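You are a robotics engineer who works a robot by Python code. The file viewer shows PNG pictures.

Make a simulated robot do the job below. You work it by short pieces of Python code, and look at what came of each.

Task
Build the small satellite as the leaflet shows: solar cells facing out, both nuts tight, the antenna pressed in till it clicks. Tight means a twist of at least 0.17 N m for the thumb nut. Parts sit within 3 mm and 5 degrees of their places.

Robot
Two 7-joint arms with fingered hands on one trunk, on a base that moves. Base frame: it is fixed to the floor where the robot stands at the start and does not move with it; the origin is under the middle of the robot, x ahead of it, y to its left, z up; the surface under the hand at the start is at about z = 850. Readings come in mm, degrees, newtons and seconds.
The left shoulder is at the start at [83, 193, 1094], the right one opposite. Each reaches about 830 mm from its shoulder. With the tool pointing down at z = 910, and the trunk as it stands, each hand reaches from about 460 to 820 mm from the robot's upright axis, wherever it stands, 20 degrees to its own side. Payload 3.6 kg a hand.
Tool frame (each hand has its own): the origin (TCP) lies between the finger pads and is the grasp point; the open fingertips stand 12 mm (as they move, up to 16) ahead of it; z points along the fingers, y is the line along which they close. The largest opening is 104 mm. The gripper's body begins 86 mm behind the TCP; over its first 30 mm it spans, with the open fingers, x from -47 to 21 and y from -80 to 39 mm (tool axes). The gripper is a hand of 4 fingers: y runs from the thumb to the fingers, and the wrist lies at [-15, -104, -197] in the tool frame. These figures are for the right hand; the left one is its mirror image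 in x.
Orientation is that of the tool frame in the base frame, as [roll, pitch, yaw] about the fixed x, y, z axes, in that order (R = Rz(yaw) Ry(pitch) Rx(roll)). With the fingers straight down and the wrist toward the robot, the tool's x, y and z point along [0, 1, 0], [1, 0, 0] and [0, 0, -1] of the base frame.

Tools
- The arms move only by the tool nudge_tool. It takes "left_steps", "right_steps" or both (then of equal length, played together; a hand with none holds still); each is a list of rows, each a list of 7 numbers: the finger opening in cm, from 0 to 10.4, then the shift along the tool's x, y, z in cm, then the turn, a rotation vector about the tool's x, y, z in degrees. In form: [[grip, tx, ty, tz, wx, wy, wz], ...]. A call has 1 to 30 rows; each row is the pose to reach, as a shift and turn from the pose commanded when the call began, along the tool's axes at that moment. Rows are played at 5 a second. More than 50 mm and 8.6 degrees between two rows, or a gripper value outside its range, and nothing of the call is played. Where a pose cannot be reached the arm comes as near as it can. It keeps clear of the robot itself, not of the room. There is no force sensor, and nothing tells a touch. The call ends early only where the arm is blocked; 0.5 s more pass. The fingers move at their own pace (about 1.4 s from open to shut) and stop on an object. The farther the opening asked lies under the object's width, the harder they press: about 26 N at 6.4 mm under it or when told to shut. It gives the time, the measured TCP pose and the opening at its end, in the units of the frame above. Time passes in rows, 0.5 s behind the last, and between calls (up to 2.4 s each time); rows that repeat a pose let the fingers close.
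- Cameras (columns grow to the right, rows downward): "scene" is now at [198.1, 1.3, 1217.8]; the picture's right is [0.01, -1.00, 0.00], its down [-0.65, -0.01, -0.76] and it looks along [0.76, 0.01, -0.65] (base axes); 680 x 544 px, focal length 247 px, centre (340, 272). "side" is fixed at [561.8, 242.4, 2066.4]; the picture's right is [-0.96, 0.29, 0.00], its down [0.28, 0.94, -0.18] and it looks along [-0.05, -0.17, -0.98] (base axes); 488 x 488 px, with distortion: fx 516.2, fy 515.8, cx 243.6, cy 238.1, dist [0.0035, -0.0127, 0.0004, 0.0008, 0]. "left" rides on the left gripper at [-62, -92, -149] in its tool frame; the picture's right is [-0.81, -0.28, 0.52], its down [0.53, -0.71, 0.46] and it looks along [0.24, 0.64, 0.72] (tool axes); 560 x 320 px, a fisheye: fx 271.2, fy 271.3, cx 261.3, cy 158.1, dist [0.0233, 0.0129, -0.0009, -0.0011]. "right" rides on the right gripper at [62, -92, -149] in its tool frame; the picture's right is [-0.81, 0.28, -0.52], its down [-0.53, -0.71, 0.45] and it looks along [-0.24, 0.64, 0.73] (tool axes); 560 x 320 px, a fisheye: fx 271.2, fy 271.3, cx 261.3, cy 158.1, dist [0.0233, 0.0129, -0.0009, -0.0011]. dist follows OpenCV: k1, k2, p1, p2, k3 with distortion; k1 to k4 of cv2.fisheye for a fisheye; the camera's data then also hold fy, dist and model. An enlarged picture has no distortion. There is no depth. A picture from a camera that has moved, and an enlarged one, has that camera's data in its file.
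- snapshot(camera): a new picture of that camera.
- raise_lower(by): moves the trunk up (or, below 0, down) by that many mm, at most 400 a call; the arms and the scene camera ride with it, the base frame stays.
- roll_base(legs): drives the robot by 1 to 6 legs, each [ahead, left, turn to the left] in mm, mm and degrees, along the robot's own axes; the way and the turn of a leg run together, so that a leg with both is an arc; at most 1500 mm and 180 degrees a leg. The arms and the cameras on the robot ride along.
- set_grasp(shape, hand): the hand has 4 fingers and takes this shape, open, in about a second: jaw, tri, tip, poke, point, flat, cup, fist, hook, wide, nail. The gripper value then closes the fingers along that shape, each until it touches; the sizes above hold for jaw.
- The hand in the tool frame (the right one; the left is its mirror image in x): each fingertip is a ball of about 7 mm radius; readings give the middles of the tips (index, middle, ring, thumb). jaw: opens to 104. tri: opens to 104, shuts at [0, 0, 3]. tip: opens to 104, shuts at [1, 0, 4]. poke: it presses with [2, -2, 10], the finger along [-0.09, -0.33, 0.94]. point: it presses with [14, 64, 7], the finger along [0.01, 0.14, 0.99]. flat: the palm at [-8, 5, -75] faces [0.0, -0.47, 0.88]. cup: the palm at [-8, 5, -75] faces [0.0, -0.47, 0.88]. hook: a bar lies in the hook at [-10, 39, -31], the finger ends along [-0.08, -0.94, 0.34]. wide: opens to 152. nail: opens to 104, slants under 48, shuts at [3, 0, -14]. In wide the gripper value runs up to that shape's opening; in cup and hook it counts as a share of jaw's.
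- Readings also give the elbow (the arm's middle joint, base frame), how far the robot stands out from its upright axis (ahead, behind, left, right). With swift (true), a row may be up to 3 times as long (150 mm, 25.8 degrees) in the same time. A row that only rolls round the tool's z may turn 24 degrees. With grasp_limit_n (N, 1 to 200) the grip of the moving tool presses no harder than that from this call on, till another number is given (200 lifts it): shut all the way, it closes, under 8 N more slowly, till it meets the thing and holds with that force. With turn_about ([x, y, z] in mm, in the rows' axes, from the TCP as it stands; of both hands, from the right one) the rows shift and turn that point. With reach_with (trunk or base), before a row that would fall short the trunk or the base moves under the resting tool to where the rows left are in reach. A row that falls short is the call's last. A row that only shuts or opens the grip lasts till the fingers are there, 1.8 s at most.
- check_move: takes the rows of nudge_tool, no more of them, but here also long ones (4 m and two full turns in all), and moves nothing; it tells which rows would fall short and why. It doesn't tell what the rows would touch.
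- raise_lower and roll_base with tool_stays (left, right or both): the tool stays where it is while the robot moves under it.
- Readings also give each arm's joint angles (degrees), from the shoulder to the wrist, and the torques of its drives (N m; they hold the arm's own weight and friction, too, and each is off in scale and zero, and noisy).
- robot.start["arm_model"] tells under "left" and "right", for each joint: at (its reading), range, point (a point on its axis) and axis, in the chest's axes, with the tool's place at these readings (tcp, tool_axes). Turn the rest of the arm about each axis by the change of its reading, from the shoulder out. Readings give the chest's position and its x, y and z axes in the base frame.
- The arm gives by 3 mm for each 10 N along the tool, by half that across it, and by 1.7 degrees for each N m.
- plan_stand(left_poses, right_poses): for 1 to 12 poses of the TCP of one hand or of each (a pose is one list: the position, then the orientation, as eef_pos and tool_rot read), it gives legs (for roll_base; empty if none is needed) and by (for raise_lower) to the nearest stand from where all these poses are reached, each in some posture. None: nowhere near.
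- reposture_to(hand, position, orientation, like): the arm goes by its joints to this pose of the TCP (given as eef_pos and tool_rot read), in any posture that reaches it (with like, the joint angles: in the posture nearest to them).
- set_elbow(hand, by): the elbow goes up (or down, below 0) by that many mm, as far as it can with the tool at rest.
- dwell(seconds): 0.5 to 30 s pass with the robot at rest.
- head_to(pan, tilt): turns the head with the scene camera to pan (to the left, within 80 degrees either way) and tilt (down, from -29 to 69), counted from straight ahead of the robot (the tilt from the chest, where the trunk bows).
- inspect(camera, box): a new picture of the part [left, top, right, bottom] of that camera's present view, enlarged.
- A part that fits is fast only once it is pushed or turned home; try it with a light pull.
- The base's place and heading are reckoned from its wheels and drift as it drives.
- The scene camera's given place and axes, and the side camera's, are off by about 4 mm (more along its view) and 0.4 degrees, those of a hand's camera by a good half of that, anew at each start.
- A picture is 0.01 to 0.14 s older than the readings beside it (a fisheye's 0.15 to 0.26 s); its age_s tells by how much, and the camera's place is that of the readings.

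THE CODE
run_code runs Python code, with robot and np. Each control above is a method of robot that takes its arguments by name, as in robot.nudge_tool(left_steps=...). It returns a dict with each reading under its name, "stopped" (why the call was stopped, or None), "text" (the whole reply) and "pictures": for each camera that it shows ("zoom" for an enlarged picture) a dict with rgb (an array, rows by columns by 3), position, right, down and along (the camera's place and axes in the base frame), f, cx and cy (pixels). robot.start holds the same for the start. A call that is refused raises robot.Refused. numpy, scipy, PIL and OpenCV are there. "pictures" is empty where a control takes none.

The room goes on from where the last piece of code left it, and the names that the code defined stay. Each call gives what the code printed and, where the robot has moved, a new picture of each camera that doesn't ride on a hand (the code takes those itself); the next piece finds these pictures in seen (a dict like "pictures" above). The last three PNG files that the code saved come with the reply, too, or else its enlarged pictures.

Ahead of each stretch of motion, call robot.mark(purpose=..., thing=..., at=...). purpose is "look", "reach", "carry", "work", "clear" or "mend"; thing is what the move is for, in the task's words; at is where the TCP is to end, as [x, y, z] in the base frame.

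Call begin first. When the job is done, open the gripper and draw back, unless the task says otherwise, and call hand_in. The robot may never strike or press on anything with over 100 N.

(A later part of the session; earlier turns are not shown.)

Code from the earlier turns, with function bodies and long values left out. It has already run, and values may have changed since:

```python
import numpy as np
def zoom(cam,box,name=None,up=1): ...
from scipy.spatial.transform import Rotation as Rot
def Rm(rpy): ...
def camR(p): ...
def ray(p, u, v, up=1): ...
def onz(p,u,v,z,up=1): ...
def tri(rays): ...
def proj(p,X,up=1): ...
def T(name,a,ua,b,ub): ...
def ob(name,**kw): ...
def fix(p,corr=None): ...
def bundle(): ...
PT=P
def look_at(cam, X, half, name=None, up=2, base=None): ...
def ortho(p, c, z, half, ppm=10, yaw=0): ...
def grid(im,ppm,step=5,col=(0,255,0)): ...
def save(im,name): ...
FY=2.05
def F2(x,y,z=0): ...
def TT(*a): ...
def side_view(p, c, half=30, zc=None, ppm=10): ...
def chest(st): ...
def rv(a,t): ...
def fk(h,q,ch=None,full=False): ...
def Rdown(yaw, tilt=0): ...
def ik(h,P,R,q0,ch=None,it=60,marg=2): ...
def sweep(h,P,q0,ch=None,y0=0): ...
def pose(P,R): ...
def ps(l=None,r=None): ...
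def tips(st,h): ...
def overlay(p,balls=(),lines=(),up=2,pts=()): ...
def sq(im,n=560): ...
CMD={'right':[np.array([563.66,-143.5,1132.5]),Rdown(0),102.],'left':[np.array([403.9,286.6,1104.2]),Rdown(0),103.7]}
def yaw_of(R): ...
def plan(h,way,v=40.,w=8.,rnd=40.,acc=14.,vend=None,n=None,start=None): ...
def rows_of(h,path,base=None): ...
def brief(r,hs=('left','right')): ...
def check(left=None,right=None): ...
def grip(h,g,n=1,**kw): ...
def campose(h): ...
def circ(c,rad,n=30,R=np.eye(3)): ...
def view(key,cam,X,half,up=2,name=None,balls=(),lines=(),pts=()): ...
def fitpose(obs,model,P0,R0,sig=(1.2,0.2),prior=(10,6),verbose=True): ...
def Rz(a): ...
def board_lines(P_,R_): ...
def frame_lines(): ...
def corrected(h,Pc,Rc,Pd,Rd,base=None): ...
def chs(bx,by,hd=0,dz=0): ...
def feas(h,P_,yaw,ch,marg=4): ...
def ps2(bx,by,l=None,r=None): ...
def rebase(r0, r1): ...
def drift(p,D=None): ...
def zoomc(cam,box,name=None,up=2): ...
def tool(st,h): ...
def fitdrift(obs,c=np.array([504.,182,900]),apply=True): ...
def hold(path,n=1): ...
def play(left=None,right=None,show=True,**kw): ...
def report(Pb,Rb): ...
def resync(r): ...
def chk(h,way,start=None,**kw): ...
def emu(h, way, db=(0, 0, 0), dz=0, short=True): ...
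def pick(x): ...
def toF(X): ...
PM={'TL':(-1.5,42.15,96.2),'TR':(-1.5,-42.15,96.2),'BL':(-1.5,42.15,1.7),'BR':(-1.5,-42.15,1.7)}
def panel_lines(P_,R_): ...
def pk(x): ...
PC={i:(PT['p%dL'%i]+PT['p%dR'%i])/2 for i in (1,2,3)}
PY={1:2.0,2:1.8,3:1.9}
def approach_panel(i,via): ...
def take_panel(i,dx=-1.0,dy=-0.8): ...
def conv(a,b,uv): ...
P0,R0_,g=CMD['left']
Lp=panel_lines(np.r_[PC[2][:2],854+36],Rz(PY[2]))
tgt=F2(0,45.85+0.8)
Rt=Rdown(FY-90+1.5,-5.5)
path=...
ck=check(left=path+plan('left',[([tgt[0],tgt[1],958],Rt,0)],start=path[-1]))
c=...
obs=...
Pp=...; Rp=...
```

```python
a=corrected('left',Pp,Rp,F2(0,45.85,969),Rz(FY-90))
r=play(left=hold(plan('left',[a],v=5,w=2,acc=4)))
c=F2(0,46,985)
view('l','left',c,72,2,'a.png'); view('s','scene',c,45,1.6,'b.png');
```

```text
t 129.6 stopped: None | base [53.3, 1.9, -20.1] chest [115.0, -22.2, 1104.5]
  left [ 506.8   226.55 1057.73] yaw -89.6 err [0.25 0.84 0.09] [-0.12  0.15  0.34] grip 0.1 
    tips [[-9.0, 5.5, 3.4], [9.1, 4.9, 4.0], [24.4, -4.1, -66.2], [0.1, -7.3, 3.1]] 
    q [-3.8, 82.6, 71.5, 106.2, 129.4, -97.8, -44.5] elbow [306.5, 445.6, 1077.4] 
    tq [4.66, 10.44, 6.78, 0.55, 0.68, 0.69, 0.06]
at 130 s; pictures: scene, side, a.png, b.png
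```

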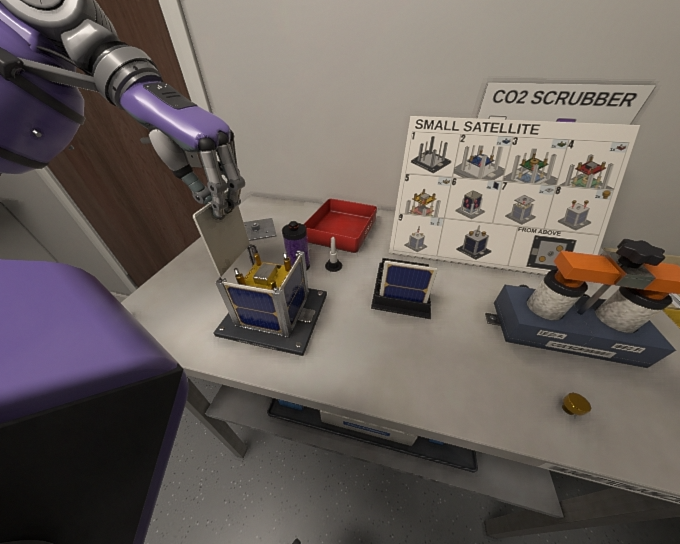

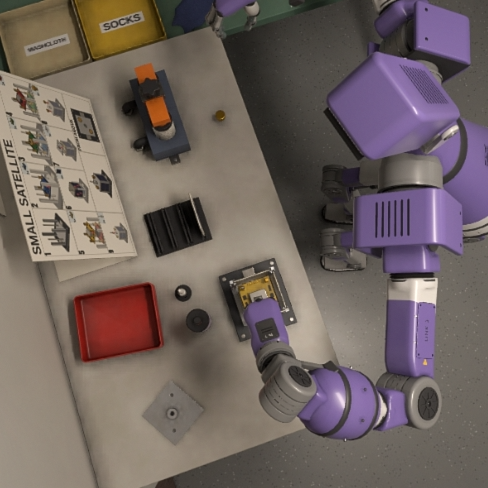

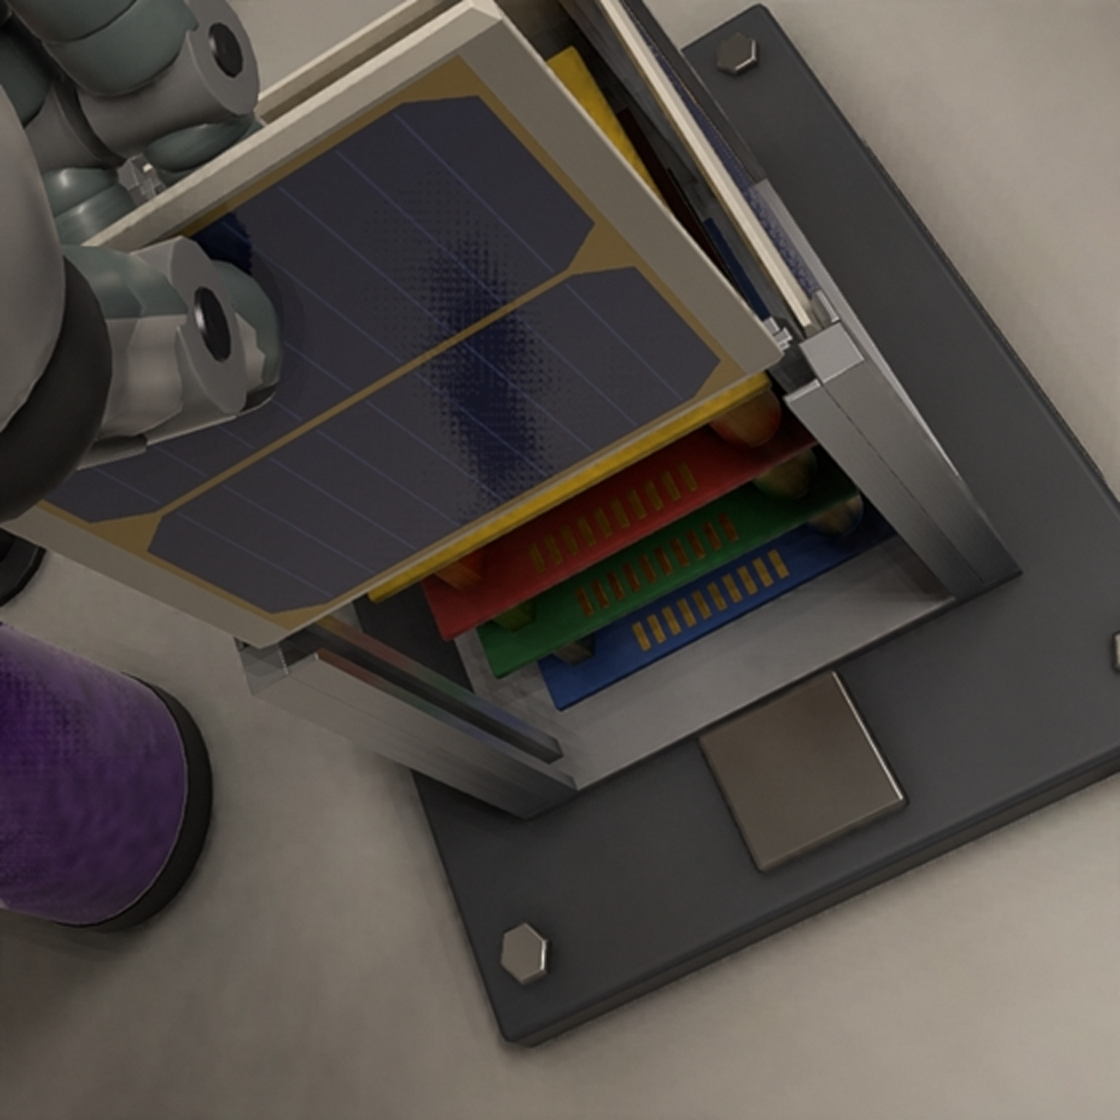

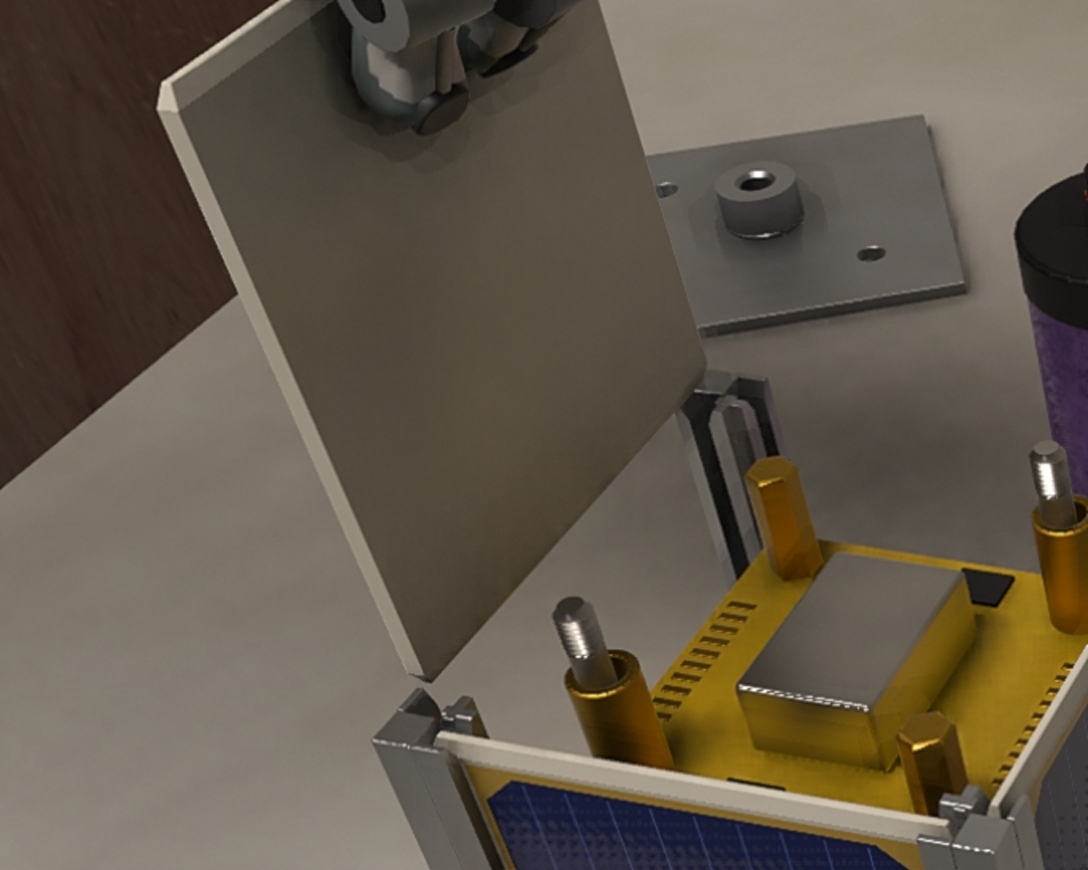

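```python
obs={'s':{'railNL':(405,731),'railFL':(716,381),'rodNL':(569,608),'rodFR':(1046,449),'railNR':(985,835),'lidB':(757,180),'bTR':(177,107),'TR':(157,110),'bBR':(429,675),'BR':(409,670),'bBL':(707,367)},
'l':{'railNL':(831,352),'railFL':(264,666),'boltFL':(524,953),'boltNR':(738,52),'TR':(496,19),'gTR':(461,56),'BR':(781,357),'gBR':(745,375),'BL':(263,648),'gBL':(291,630),'aR':(569,272),'aL':(162,515)}}
Pp,Rp=fitpose(obs,PM,F2(0,46,969),Rz(FY-90),sig=(2,0.25),verbose=True); print(toF(Pp),'ends',toF(Pp+Rp@[0,42,0]),toF(Pp+Rp@[0,-42,0]))
if np.linalg.norm(toF(Pp)[:2]-[0,45.85])<3:
    a=corrected('left',Pp,Rp,F2(0,45.85,967.5),Rz(FY-90)); b=(a[0]-[0,0,15.5],a[1],0)
    r=play(left=hold([a,a]+plan('left',[b],v=5,acc=4,start=a)))
    cb=F2(0,46,970); Lp=panel_lines(F2(0,45.85,952),Rz(FY-90))
    a_=view('s','scene',cb+[0,0,15],45,1.6,lines=Lp); b_=view('l','left',cb+[0,0,15],80,2)
    save(np.hstack([sq(a_,700),sq(b_,700)]),'a.png')
```

```text
pose [503.26 227.55 969.26] rpy [  0.01  -0.53 -87.6 ] sd [0.19 0.18 0.27 0.16 0.14 0.17] rms px 2.21
  view s shift(world) [ 0.15 -1.34  0.05] rot [-0.07 -0.18  0.02]
  view l shift(world) [-4.16  3.78  0.82] rot [-0.19 -0.02 -0.06]
  big: [('s', 'rodNL', array([ 3.5, -0.1])), ('s', 'TR', array([-0.1, -4.7])), ('s', 'BR', array([0.9, 3.5])), ('l', 'gBL', array([-4.2,  1.1]))]
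[  0.85  45.9  969.26] ends [ 42.85  46.16 969.26] [-41.15  45.64 969.25]
t 131.2 stopped: None | base [53.3, 1.9, -20.1] chest [115.0, -22.2, 1104.5]
  left [ 504.9   225.95 1040.33] yaw -90.2 err [-0.83  1.17 -0.03] [-0.06 -0.18  0.09] grip 0.1 
    tips [[-9.0, 5.5, 3.4], [9.1, 4.9, 4.0], [24.4, -4.1, -66.2], [0.1, -7.3, 3.1]] 
    q [-4.4, 81.0, 70.1, 108.4, 127.8, -96.5, -45.8] elbow [300.9, 447.3, 1068.4] 
    tq [4.18, 10.21, 6.77, 0.95, 0.6, 0.66, 0.05]
at 131 s; pictures: scene, side, a.png
```

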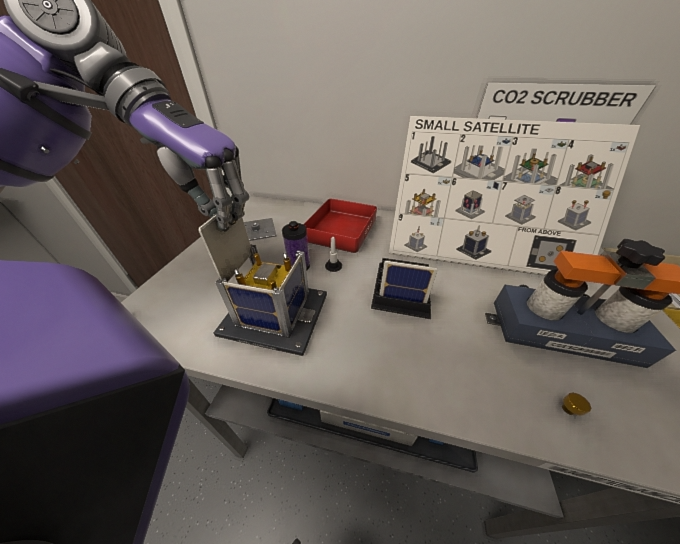

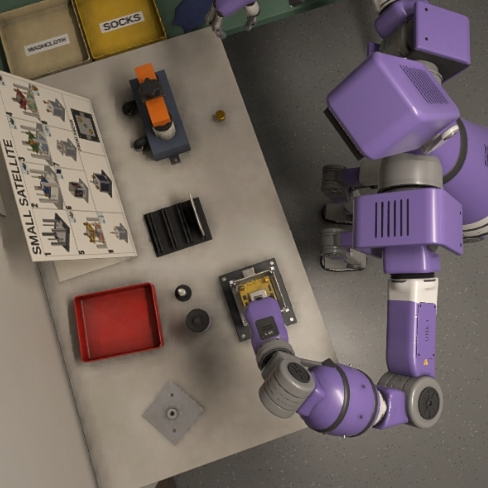

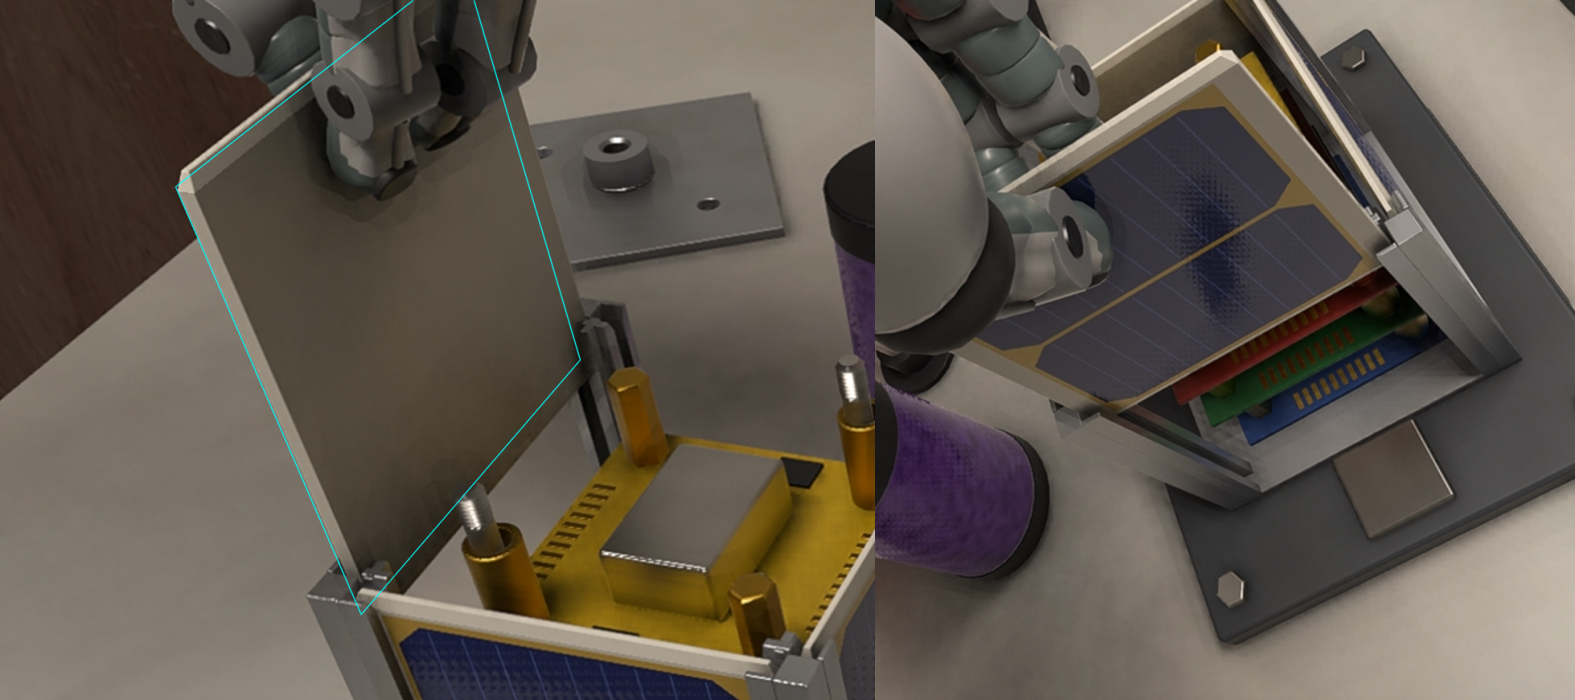

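```python
P0,R0_,g=CMD['left']
path=plan('left',[(P0+[0,0,-80],R0_,0)],v=14,acc=5)
e=path[-1]
p2=[(e[0],R0_,13)]+plan('left',[(e[0]+[0,0,68],R0_,13),([565,90,1035],Rdown(-40),16),([PC[1][0],PC[1][1],1015],Rdown(PY[1]),16),([PC[1][0],PC[1][1],980],Rdown(PY[1]),16)],start=(e[0],R0_,13))
ck=check(left=path+p2)
tg=F2(46.6,0)
print(emu('left',[(e[0],-90),(e[0]+[0,0,68],-90),([565,90,1035],-40),([584,-41,1015],2),([584,-41,944],2),([584,-41,1075],2),([580,70,1085],-60),([565,150,1085],-120),([tg[0],tg[1],1085],-178),([tg[0],tg[1],960],-178)],short=False))
if ck['text'].startswith('every'):
    r=play(left=path,show=False)
    robot.mark(purpose='clear',thing='solar panel for the left face',at=[505,225,1030])
    r=play(left=p2[:1],show=False)
    robot.mark(purpose='reach',thing='solar panel for the far face',at=[584,-41,944])
    r=play(left=hold(p2[1:]))
    B=[(t,7) for t in tips(r,'left')]
    Ls=[[PT['p%dL'%i],PT['p%dR'%i]] for i in (1,)]
    view('l','left',PC[1]+[-10,0,0],100,1.3,'a.png',balls=B,lines=Ls)
    view('s','scene',F2(0,0,940),50,1.3,'b.png',lines=panel_lines(F2(0,45.85,863.6),Rz(FY-90)))
```

```text
every row is in reach
left fingertips at the last pose, as now bent (base frame): [[591.0, -49.0, 975.0], [589.0, -31.0, 975.0], [579.0, -16.0, 1045.0], [577.0, -41.0, 976.0]]
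ok
t 138.8 stopped: None | base [53.3, 1.9, -20.1] chest [114.2, -22.5, 1105.6]
  left [585.17 -39.86 979.33] yaw 2.1 err [ 0.81  0.8  -0.67] [ 0.11 -0.2   0.09] grip 15.8 
    tips [[-8.9, 14.9, 4.6], [8.4, 14.7, 4.0], [25.5, -7.0, -56.0], [0.8, -15.9, 3.1]] 
    q [-19.9, 139.4, 62.6, 121.3, 75.6, -80.5, 101.3] elbow [458.7, 252.4, 1236.0] 
    tq [12.1, 2.26, 6.66, -1.89, -1.01, -0.06, 0.06]
at 139 s; pictures: scene, side, a.png, b.png
```

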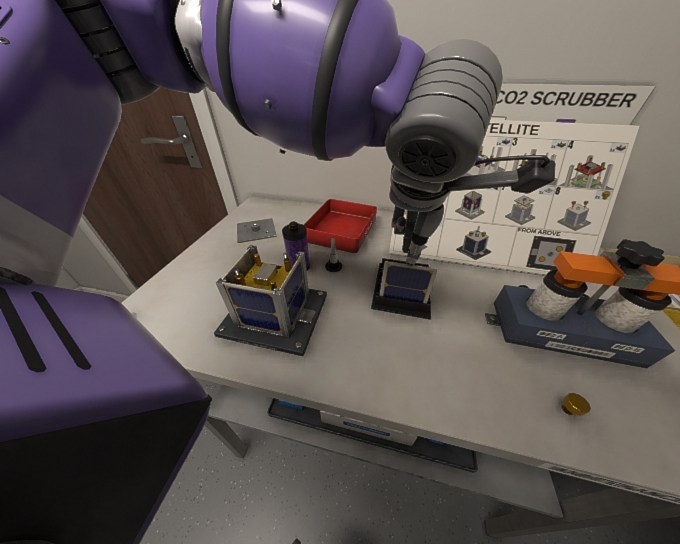

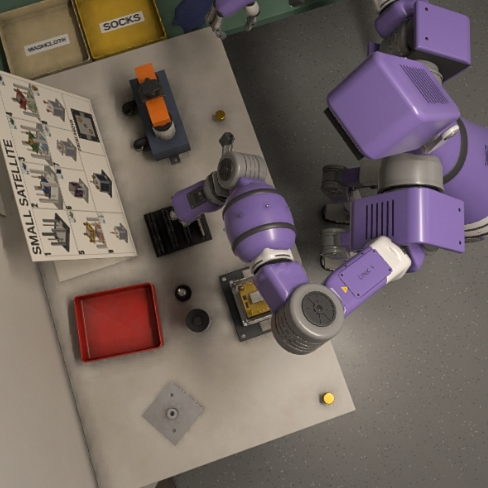

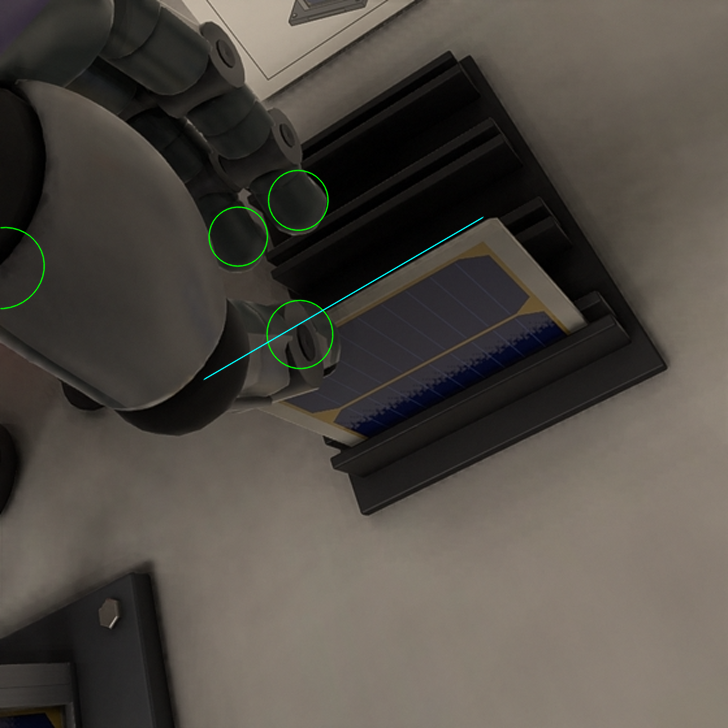

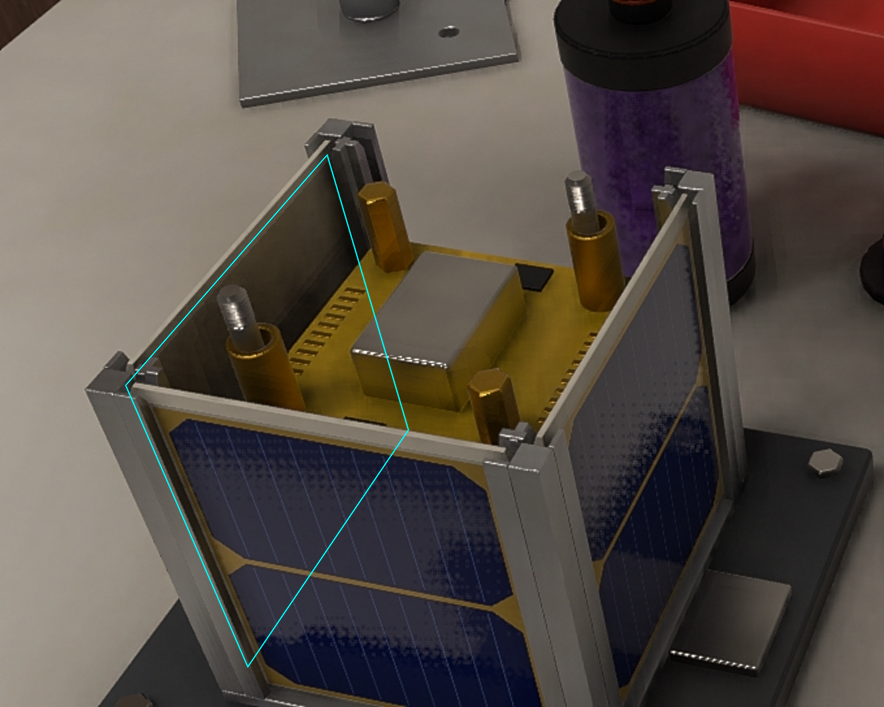

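```python
r=take_panel(1,dx=-1.0,dy=-2.0)
robot.mark(purpose='carry',thing='solar panel for the far face',at=[550,183,962])
P0,R0_,g=CMD['left']
r=play(left=hold(plan('left',[(P0+[0,0,36],R0_,0)],v=8,acc=4)))
Lp=panel_lines(np.r_[PC[1][:2],854+36],Rz(PY[1]))
view('l','left',PC[1]+[0,0,10],100,1.4,'a.png',lines=Lp)
tgt=F2(45.85+1.0,0); Rt=Rdown(FY-180,-5)
path=plan('left',[(P0+[0,0,110],R0_,0),([585,60,1085],Rdown(-65,-2),0),([572,150,1087],Rdown(-130,-4),0),([tgt[0],tgt[1],1082],Rt,0),([tgt[0],tgt[1],1061],Rt,0)],rnd=45,v=35,acc=10)
print(len(path)); ck=check(left=path+plan('left',[([tgt[0],tgt[1],958],Rt,0)],start=path[-1]))
```

```text
t 141.1 stopped: None | base [53.3, 1.9, -20.1] chest [114.2, -22.4, 1105.6]
  left [583.77 -42.85 944.03] yaw 1.9 err [ 0.41 -0.2   0.03] [ 0.31 -0.19 -0.11] grip 0.8 
    tips [[-9.2, 5.0, 2.8], [9.1, 5.4, 4.1], [24.5, -7.1, -57.4], [0.3, -9.0, 1.8]] 
    q [-23.4, 140.4, 59.7, 122.8, 70.5, -78.3, 105.7] elbow [466.0, 244.0, 1224.3] 
    tq [12.58, 1.86, 6.77, -1.76, -1.05, -0.14, 0.09]
t 143.0 stopped: None | base [53.3, 1.9, -20.1] chest [114.1, -22.4, 1105.6]
  left [583.27 -42.75 979.83] yaw 2.0 err [-0.09 -0.1  -0.17] [ 0.3  -0.09 -0.01] grip 0.7 
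    tips [[-9.2, 5.0, 2.8], [9.5, 4.4, 4.6], [24.8, -5.3, -66.9], [0.9, -7.7, 2.0]] 
    q [-19.1, 140.2, 61.8, 121.2, 76.2, -79.9, 101.8] elbow [461.5, 247.1, 1242.6] 
    tq [12.08, 1.81, 6.85, -2.58, -1.02, -0.11, 0.07]
30
every row is in reach
left fingertips at the last pose, as now bent (base frame): [[545.0, 192.0, 955.0], [546.0, 173.0, 953.0], [562.0, 159.0, 1022.0], [558.0, 184.0, 954.0]]
at 143 s; pictures: scene, side, a.png
```

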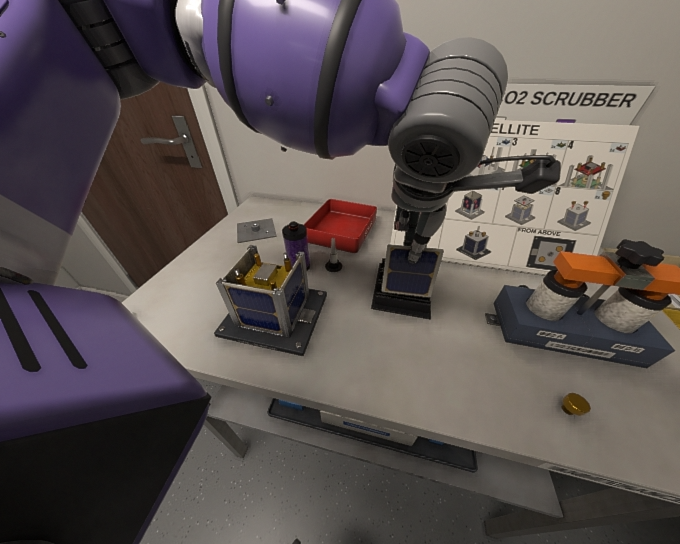

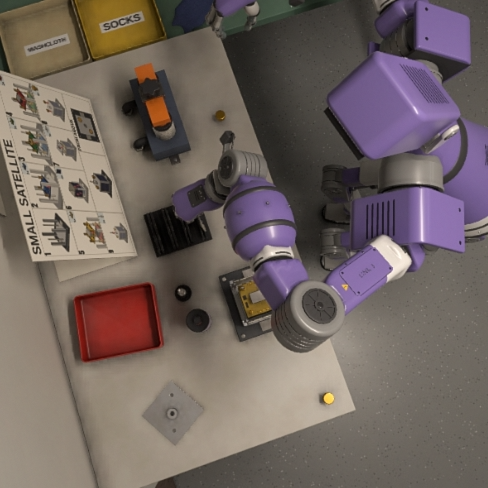

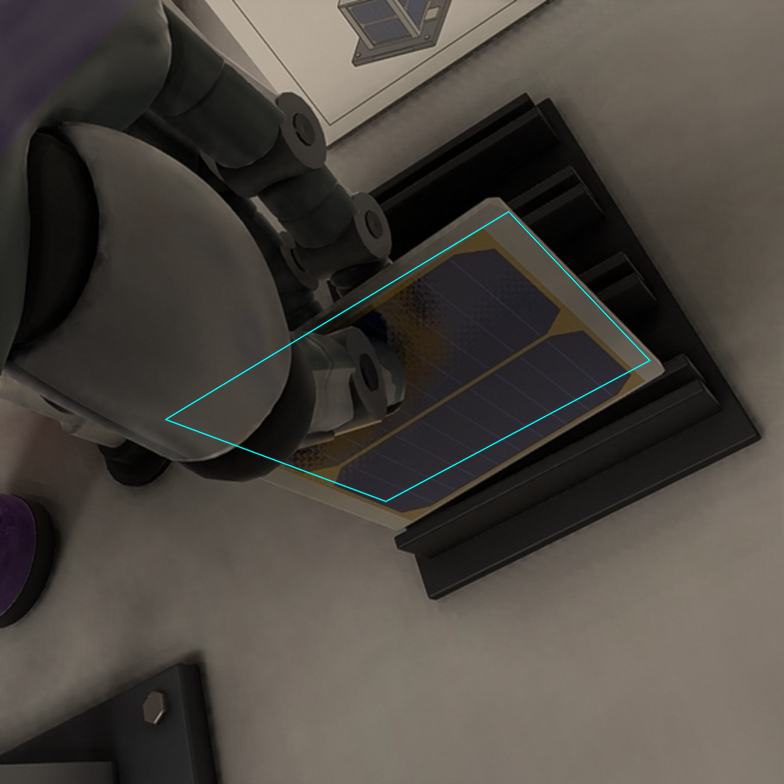

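```python
Rt=Rdown(FY-180-3.5,-6.5)
path=plan('left',[(P0+[0,0,110],R0_,0),([585,60,1085],Rdown(-65,-2),0),([572,150,1087],Rdown(-130,-5),0),([tgt[0],tgt[1],1082],Rt,0),([tgt[0],tgt[1],1061],Rt,0)],rnd=45,v=35,w=8.2,acc=10)
print(len(path)); ck=check(left=path+plan('left',[([tgt[0],tgt[1],958],Rt,0)],start=path[-1]))
if ck['text'].startswith('every'):
    r=play(left=hold(path))
    c=F2(46,0,1000)
    view('l','left',c,90,2,'a.png'); view('s','scene',c,52,1.6,'b.png'); view('sd','side',F2(30,0,975),32,2,'c.png')
```

```text
30
left hand would fall short: row 23, 24, 25, 26, 27, 28, 29, 30 (row 23: joint 5, 6 at its end (1 is at the shoulder); short by 6.0 mm and 8.0 degrees; another posture of the arm reaches the last pose; with reach_with the robot looks for a place from which the rows are in reach)
left fingertips at the last pose, as now bent (base frame): [[545.0, 192.0, 955.0], [545.0, 173.0, 954.0], [562.0, 158.0, 1022.0], [558.0, 183.0, 954.0]]
at 143 s; pictures: scene, side
```

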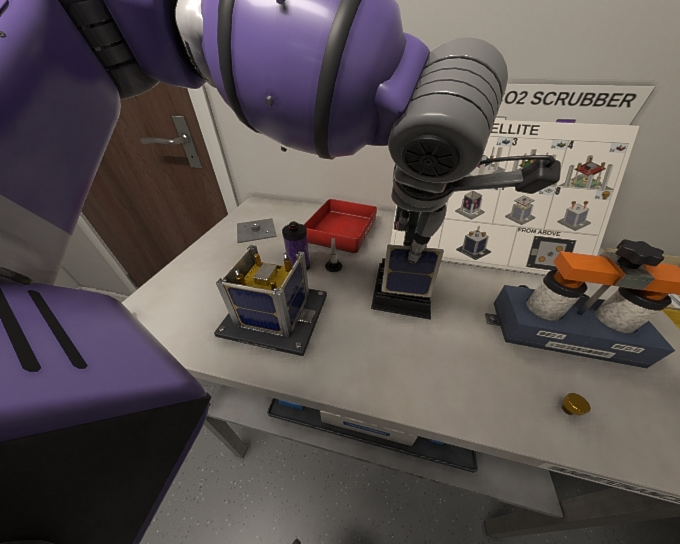

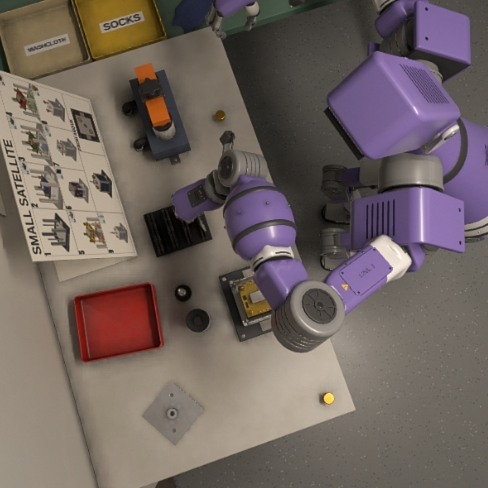

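```python
def test(yaw,tilt,zt,dz=0,dx=0,mid=(600,150)):
    Rt=Rdown(yaw,tilt); sh=np.array([0,0,dz])+Rz(-20)@[dx,0,0]
    W=[(P0+[0,0,70]-sh*0,R0_,0),(np.array([590,50,1070])-sh,Rdown(-65,-2),0),(np.array([mid[0],mid[1],zt])-sh,Rdown(-130,-5),0),(np.array([tgt[0],tgt[1],zt])-sh,Rt,0),(np.array([tgt[0],tgt[1],1058])-sh,Rt,0),(np.array([tgt[0],tgt[1],958])-sh,Rt,0)]
    t=robot.check_move(left_steps=rows_of('left',W))['text'].split('\n')[0]; return t[:230]
for a in ((-181.5,-6.5,1068),(-186,-8,1068),(-186,-8,1068,50),(-186,-8,1068,80),(-186,-8,1068,0,40),(-186,-8,1068,50,-30)):
    print(a,test(*a))
```

```text
(-181.5, -6.5, 1068) left hand would fall short: row 4, 5, 6 (row 4: joint 2, 6 at its end (1 is at the shoulder); short by 10.0 mm and 54.0 degrees; another posture of the arm reaches the last pose; with reach_with the robot looks for a place from wh
(-186, -8, 1068) left hand would fall short: row 4, 5, 6 (row 4: joint 2, 6 at its end (1 is at the shoulder); short by 10.0 mm and 57.0 degrees; another posture of the arm reaches the last pose; with reach_with the robot looks for a place from wh
(-186, -8, 1068, 50) left hand would fall short: row 4, 5, 6 (row 4: joint 2, 7 at its end (1 is at the shoulder); short by 8.0 mm and 42.0 degrees; another posture of the arm reaches the last pose; with reach_with the robot looks for a place from whi
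(-186, -8, 1068, 80) left hand would fall short: row 4, 5, 6 (row 4: joint 2, 7 at its end (1 is at the shoulder); short by 8.0 mm and 43.0 degrees; another posture of the arm reaches the last pose; with reach_with the robot looks for a place from whi
(-186, -8, 1068, 0, 40) left hand would fall short: row 4, 5, 6 (row 4: joint 2, 6, 7 at its end (1 is at the shoulder); short by 8.0 mm and 41.0 degrees; another posture of the arm reaches the last pose; with reach_with the robot looks for a place from 
(-186, -8, 1068, 50, -30) left hand would fall short: row 4, 5, 6 (row 4: joint 2, 6, 7 at its end (1 is at the shoulder); short by 8.0 mm and 40.0 degrees; another posture of the arm reaches the last pose; with reach_with the robot looks for a place from
at 143 s; pictures: scene, side
```

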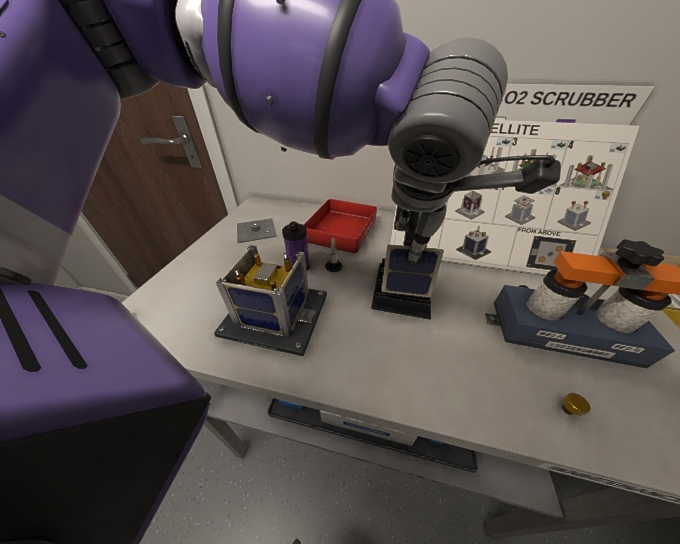

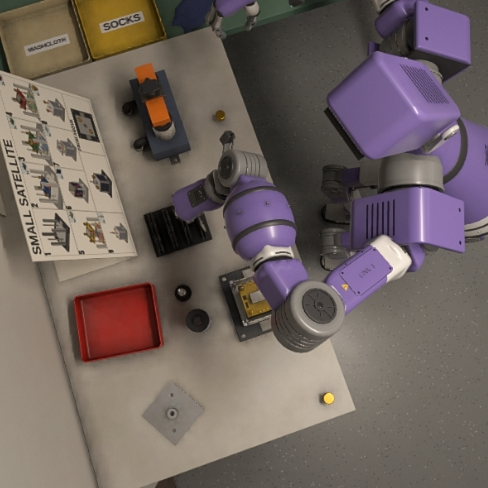

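```python
def rows_of(h,path,base=None):
    P0_,R0,_=CMD[h] if base is None else base; out=[]; prev=np.zeros(3)
    for p,R,g in path:
        w=np.degrees(Rot.from_matrix(R0.T@R).as_rotvec()); n=np.linalg.norm(w)
        if n>1e-6:
            w2=w*(n-360)/n
            if np.linalg.norm(w2-prev)<np.linalg.norm(w-prev): w=w2
        prev=w
        out.append([round(float(g)/10,3)]+[float(x) for x in (R0.T@(p-P0_))/10]+[float(x) for x in w])
    return out
for a in ((-181.5,-6.5,1068),(-181.5,-6.5,1080),(-186,-8,1068),(-186,-8,1068,50),(-186,-8,1068,0,40)):
    print(a,test(*a))
ck=check(left=path+plan('left',[([tgt[0],tgt[1],958],Rt,0)],start=path[-1]))
```

```text
(-181.5, -6.5, 1068) every row is in reach
(-181.5, -6.5, 1080) left hand would fall short: row 4 (row 4: joint 5, 6 at its end (1 is at the shoulder); short by 22.0 mm and 20.0 degrees; another posture of the arm reaches the last pose; with reach_with the robot looks for a place from which th
(-186, -8, 1068) left hand would fall short: row 4 (row 4: joint 5, 6 at its end (1 is at the shoulder); short by 21.0 mm and 20.0 degrees; another posture of the arm reaches the last pose; with reach_with the robot looks for a place from which th
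(-186, -8, 1068, 50) every row is in reach
(-186, -8, 1068, 0, 40) every row is in reach
left hand would fall short: row 23, 24 (row 23: joint 5, 6 at its end (1 is at the shoulder); short by 6.0 mm and 8.0 degrees; another posture of the arm reaches the last pose; with reach_with the robot looks for a place from which the rows are in reach)
left fingertips at the last pose, as now bent (base frame): [[545.0, 192.0, 955.0], [545.0, 173.0, 954.0], [562.0, 158.0, 1022.0], [558.0, 183.0, 954.0]]
at 143 s; pictures: scene, side
```

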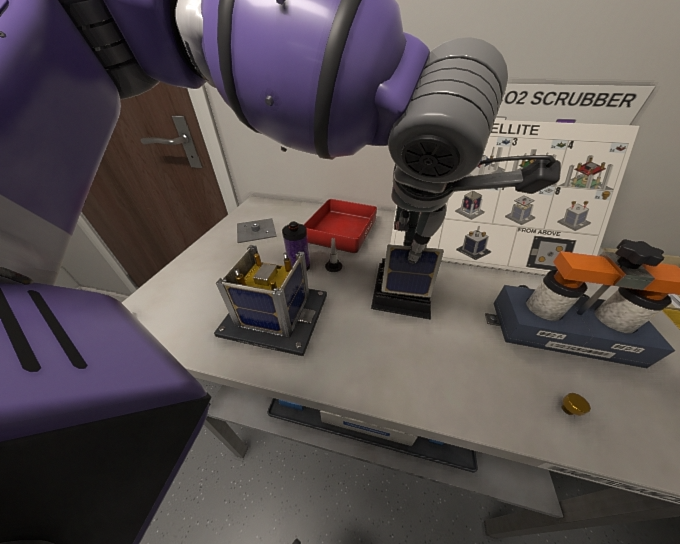

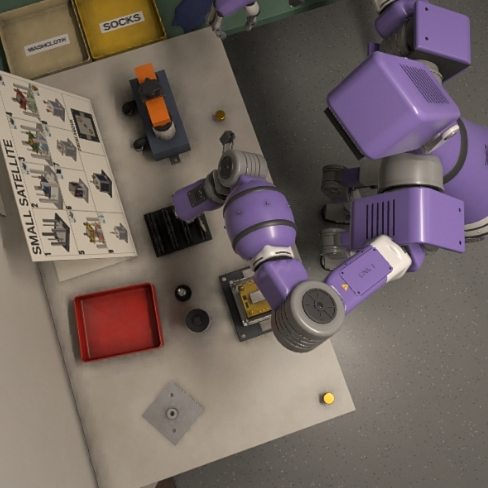

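```python
path=plan('left',[(P0+[0,0,70],R0_,0),([592,55,1072],Rdown(-65,-2),0),([595,152,1069],Rdown(-130,-5),0),([tgt[0]+4,tgt[1],1066],Rdown(FY-180+3,-6.5),0),([tgt[0],tgt[1],1060],Rt,0)],rnd=35,v=35,w=8.2,acc=10)
print(len(path)); ck=check(left=path+plan('left',[([tgt[0],tgt[1],958],Rt,0)],start=path[-1]))
if ck['text'].startswith('every'):
    r=play(left=hold(path))
    c=F2(46,0,1000)
    view('l','left',c,90,2,'a.png'); view('s','scene',c,48,1.6,'b.png')
```

```text
28
every row is in reach
left fingertips at the last pose, as now bent (base frame): [[545.0, 192.0, 955.0], [545.0, 173.0, 954.0], [562.0, 158.0, 1022.0], [558.0, 183.0, 954.0]]
t 149.0 stopped: None | base [53.3, 1.9, -20.1] chest [113.4, -23.9, 1105.4]
  left [ 550.99  184.35 1058.63] yaw 178.7 err [ 0.12  1.02 -1.37] [0.   0.1  0.14] grip 0.3 
    tips [[-9.9, 5.5, 3.5], [8.7, 3.7, 4.1], [25.9, -4.1, -64.9], [0.7, -7.3, 2.2]] 
    q [0.5, 143.4, 14.0, 78.5, 157.7, -115.3, -155.0] elbow [410.7, 266.9, 1293.0] 
    tq [12.68, 6.66, 4.55, -4.08, 0.24, -0.79, 0.04]
at 149 s; pictures: scene, side, a.png, b.png
```

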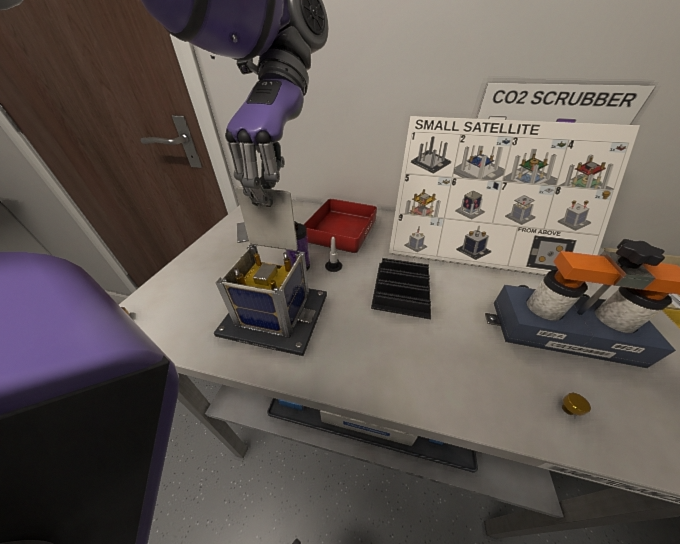

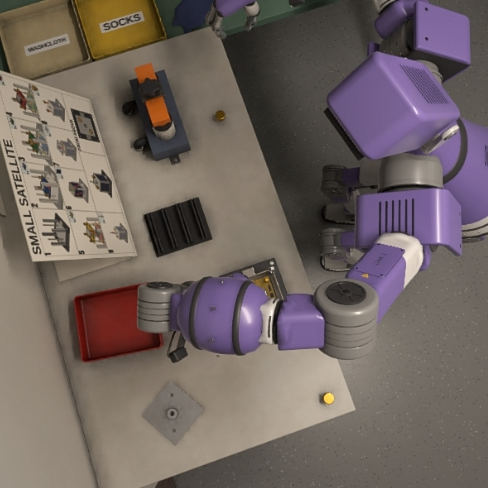

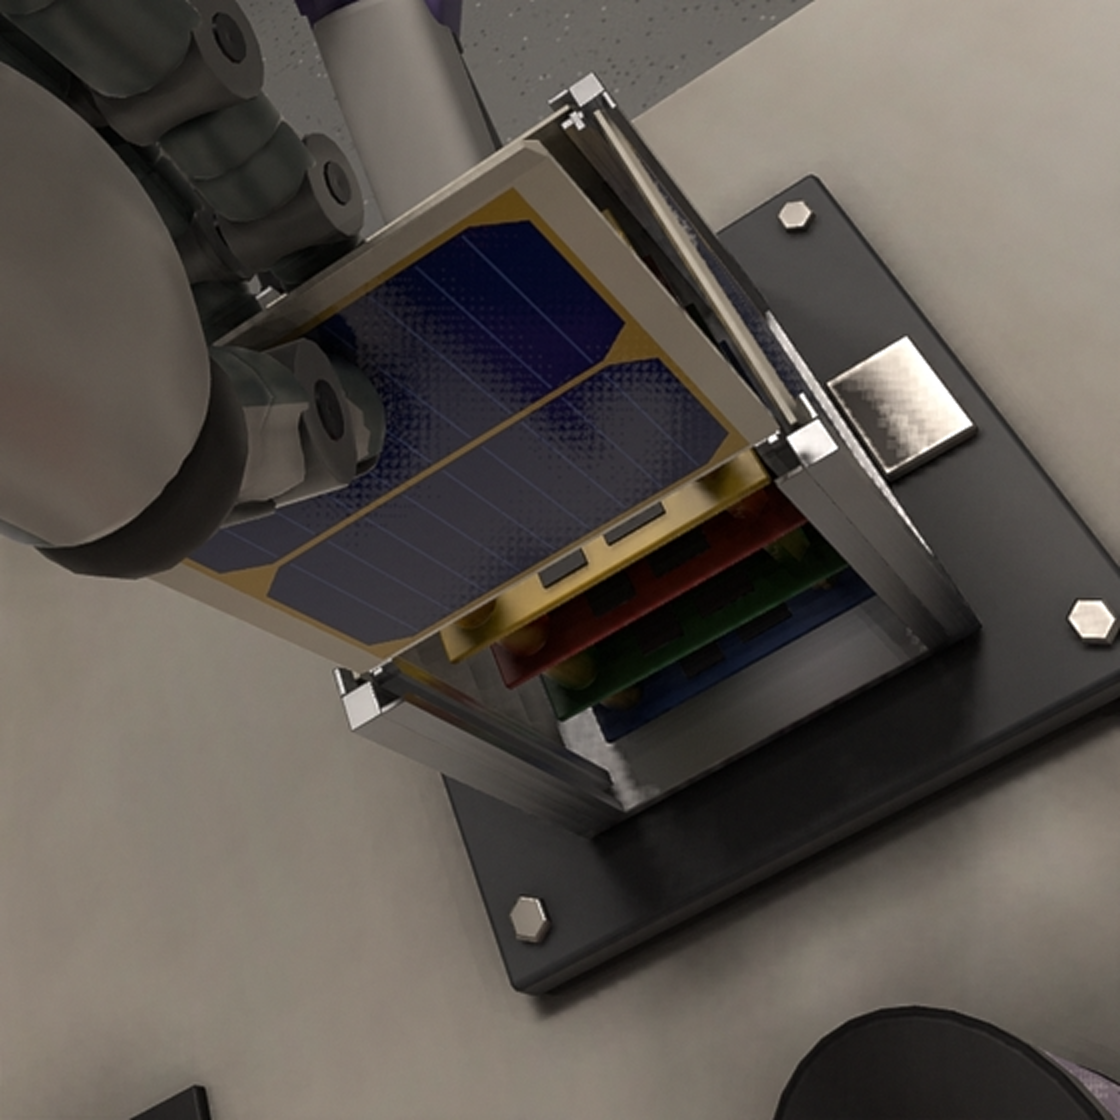

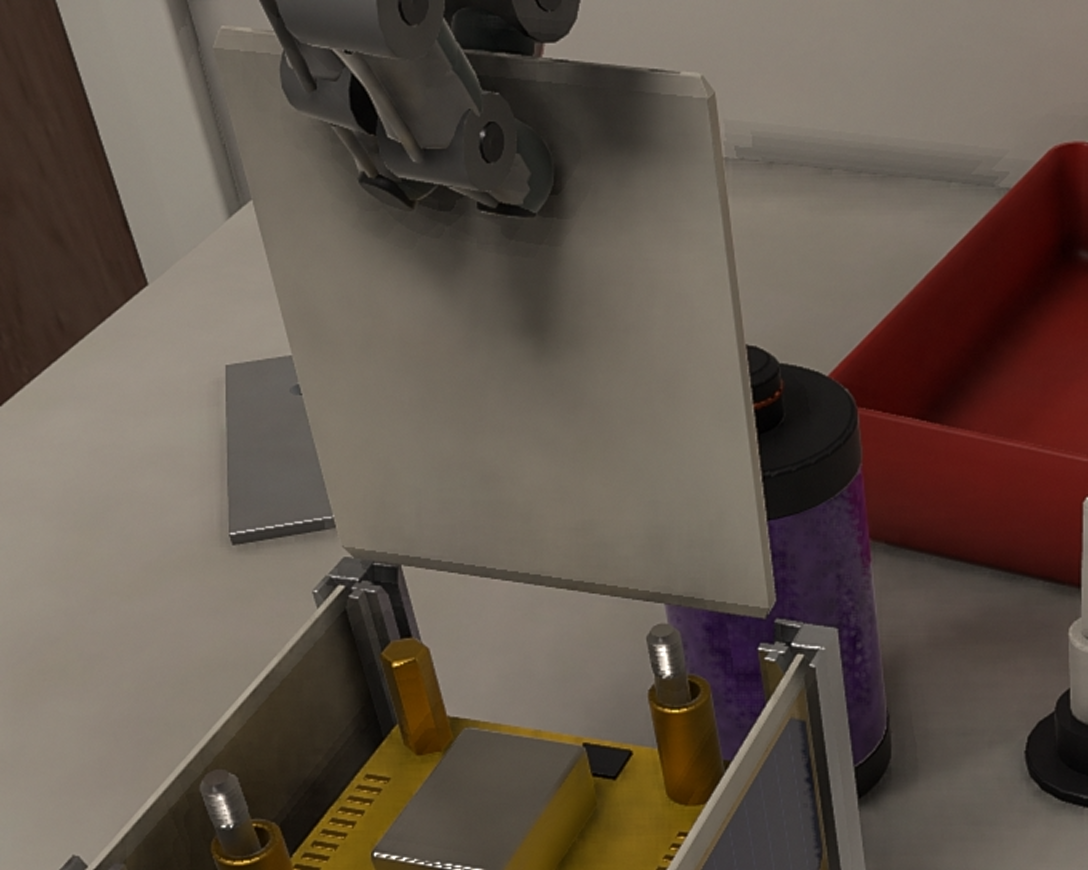

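```python
obs={'s':{'railFL':(349,570),'railFR':(815,638),'rodNL':(217,779),'rodFR':(662,632),'lidC1':(230,533),'lidC4':(226,366),'bTL':(708,97),'bBL':(767,606),'bTR':(215,49),'bBR':(342,546)},
'l':{'railFL':(812,441),'railFR':(362,707),'railNL':(587,89),'boltFL':(1092,621),'boltFR':(528,918),'boltNL':(795,214),'TR':(546,155),'gTR':(514,186),'BR':(777,431),'gBR':(749,444),'BL':(363,675),'gBL':(383,660),'aR':(603,363),'aL':(278,565)}}
Pp,Rp=fitpose(obs,PM,F2(46,0,969),Rz(FY-180),sig=(2,0.25),verbose=True); print(toF(Pp),'ends',toF(Pp+Rp@[0,42,0]),toF(Pp+Rp@[0,-42,0]))
a=corrected('left',Pp,Rp,F2(45.85,0,967.5),Rz(FY-180)); b=(a[0]-[0,0,15.5],a[1],0)
path=[a,a]+plan('left',[b],v=5,acc=4,start=a)
ck=check(left=path+plan('left',[(b[0]-[0,0,79],a[1],0)],start=b))
```

```text
pose [548.28 184.64 970.77] rpy [   0.09   -1.89 -177.78] sd [0.24 0.24 0.28 0.15 0.2  0.2 ] rms px 1.98
  view s shift(world) [-0.82 -0.94  0.56] rot [ 0.02 -0.02 -0.2 ]
  view l shift(world) [1.16 3.65 1.54] rot [-0.13  0.01 -0.44]
  big: [('l', 'TR', array([-4.1, -0.2]))]
[ 44.31   1.41 970.77] ends [ 44.44 -40.59 970.84] [ 44.18  43.41 970.7 ]
every row is in reach
left fingertips at the last pose, as now bent (base frame): [[544.0, 191.0, 958.0], [544.0, 172.0, 958.0], [557.0, 155.0, 1026.0], [557.0, 181.0, 959.0]]
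at 149 s; pictures: scene, side
```

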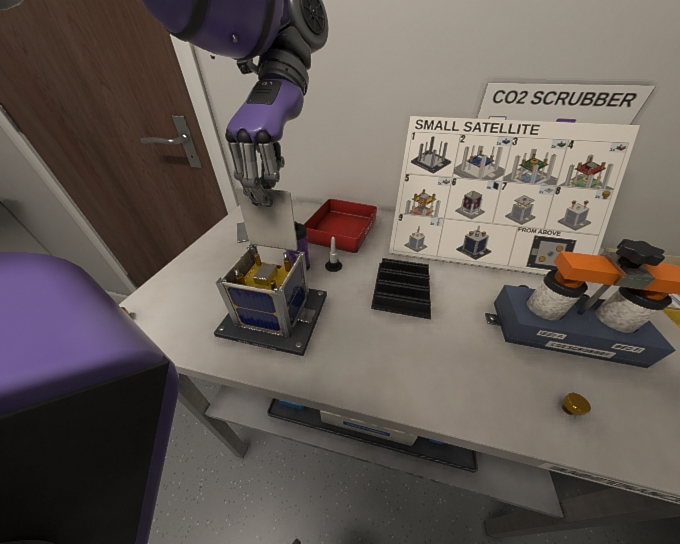

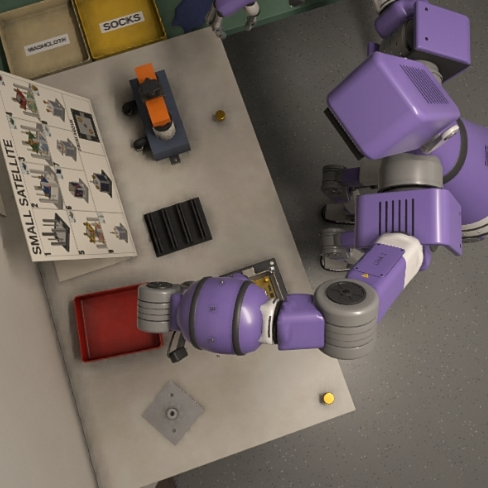

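```python
r=play(left=hold(path))
cb=F2(46,0,970); Lp=panel_lines(F2(45.85,0,952),Rz(FY-180))
a_=view('s','scene',cb+[0,0,15],45,1.6,lines=Lp); b_=view('l','left',cb+[0,0,15],80,2)
save(np.hstack([sq(a_,700),sq(b_,700)]),'a.png')
```

```text
t 150.6 stopped: None | base [53.3, 1.9, -20.1] chest [113.3, -23.9, 1105.9]
  left [ 548.89  183.25 1040.23] yaw 178.5 err [-0.62  1.54 -1.03] [0.29 0.08 0.12] grip 0.0 
    tips [[-9.9, 5.5, 3.5], [9.1, 5.0, 3.5], [25.9, -4.1, -64.9], [0.7, -7.3, 2.2]] 
    q [-1.0, 137.5, 21.2, 82.5, 152.2, -113.1, -148.9] elbow [411.7, 291.0, 1277.6] 
    tq [11.82, 6.77, 5.08, -3.33, 0.31, -0.73, 0.04]
at 151 s; pictures: scene, side, a.png
```

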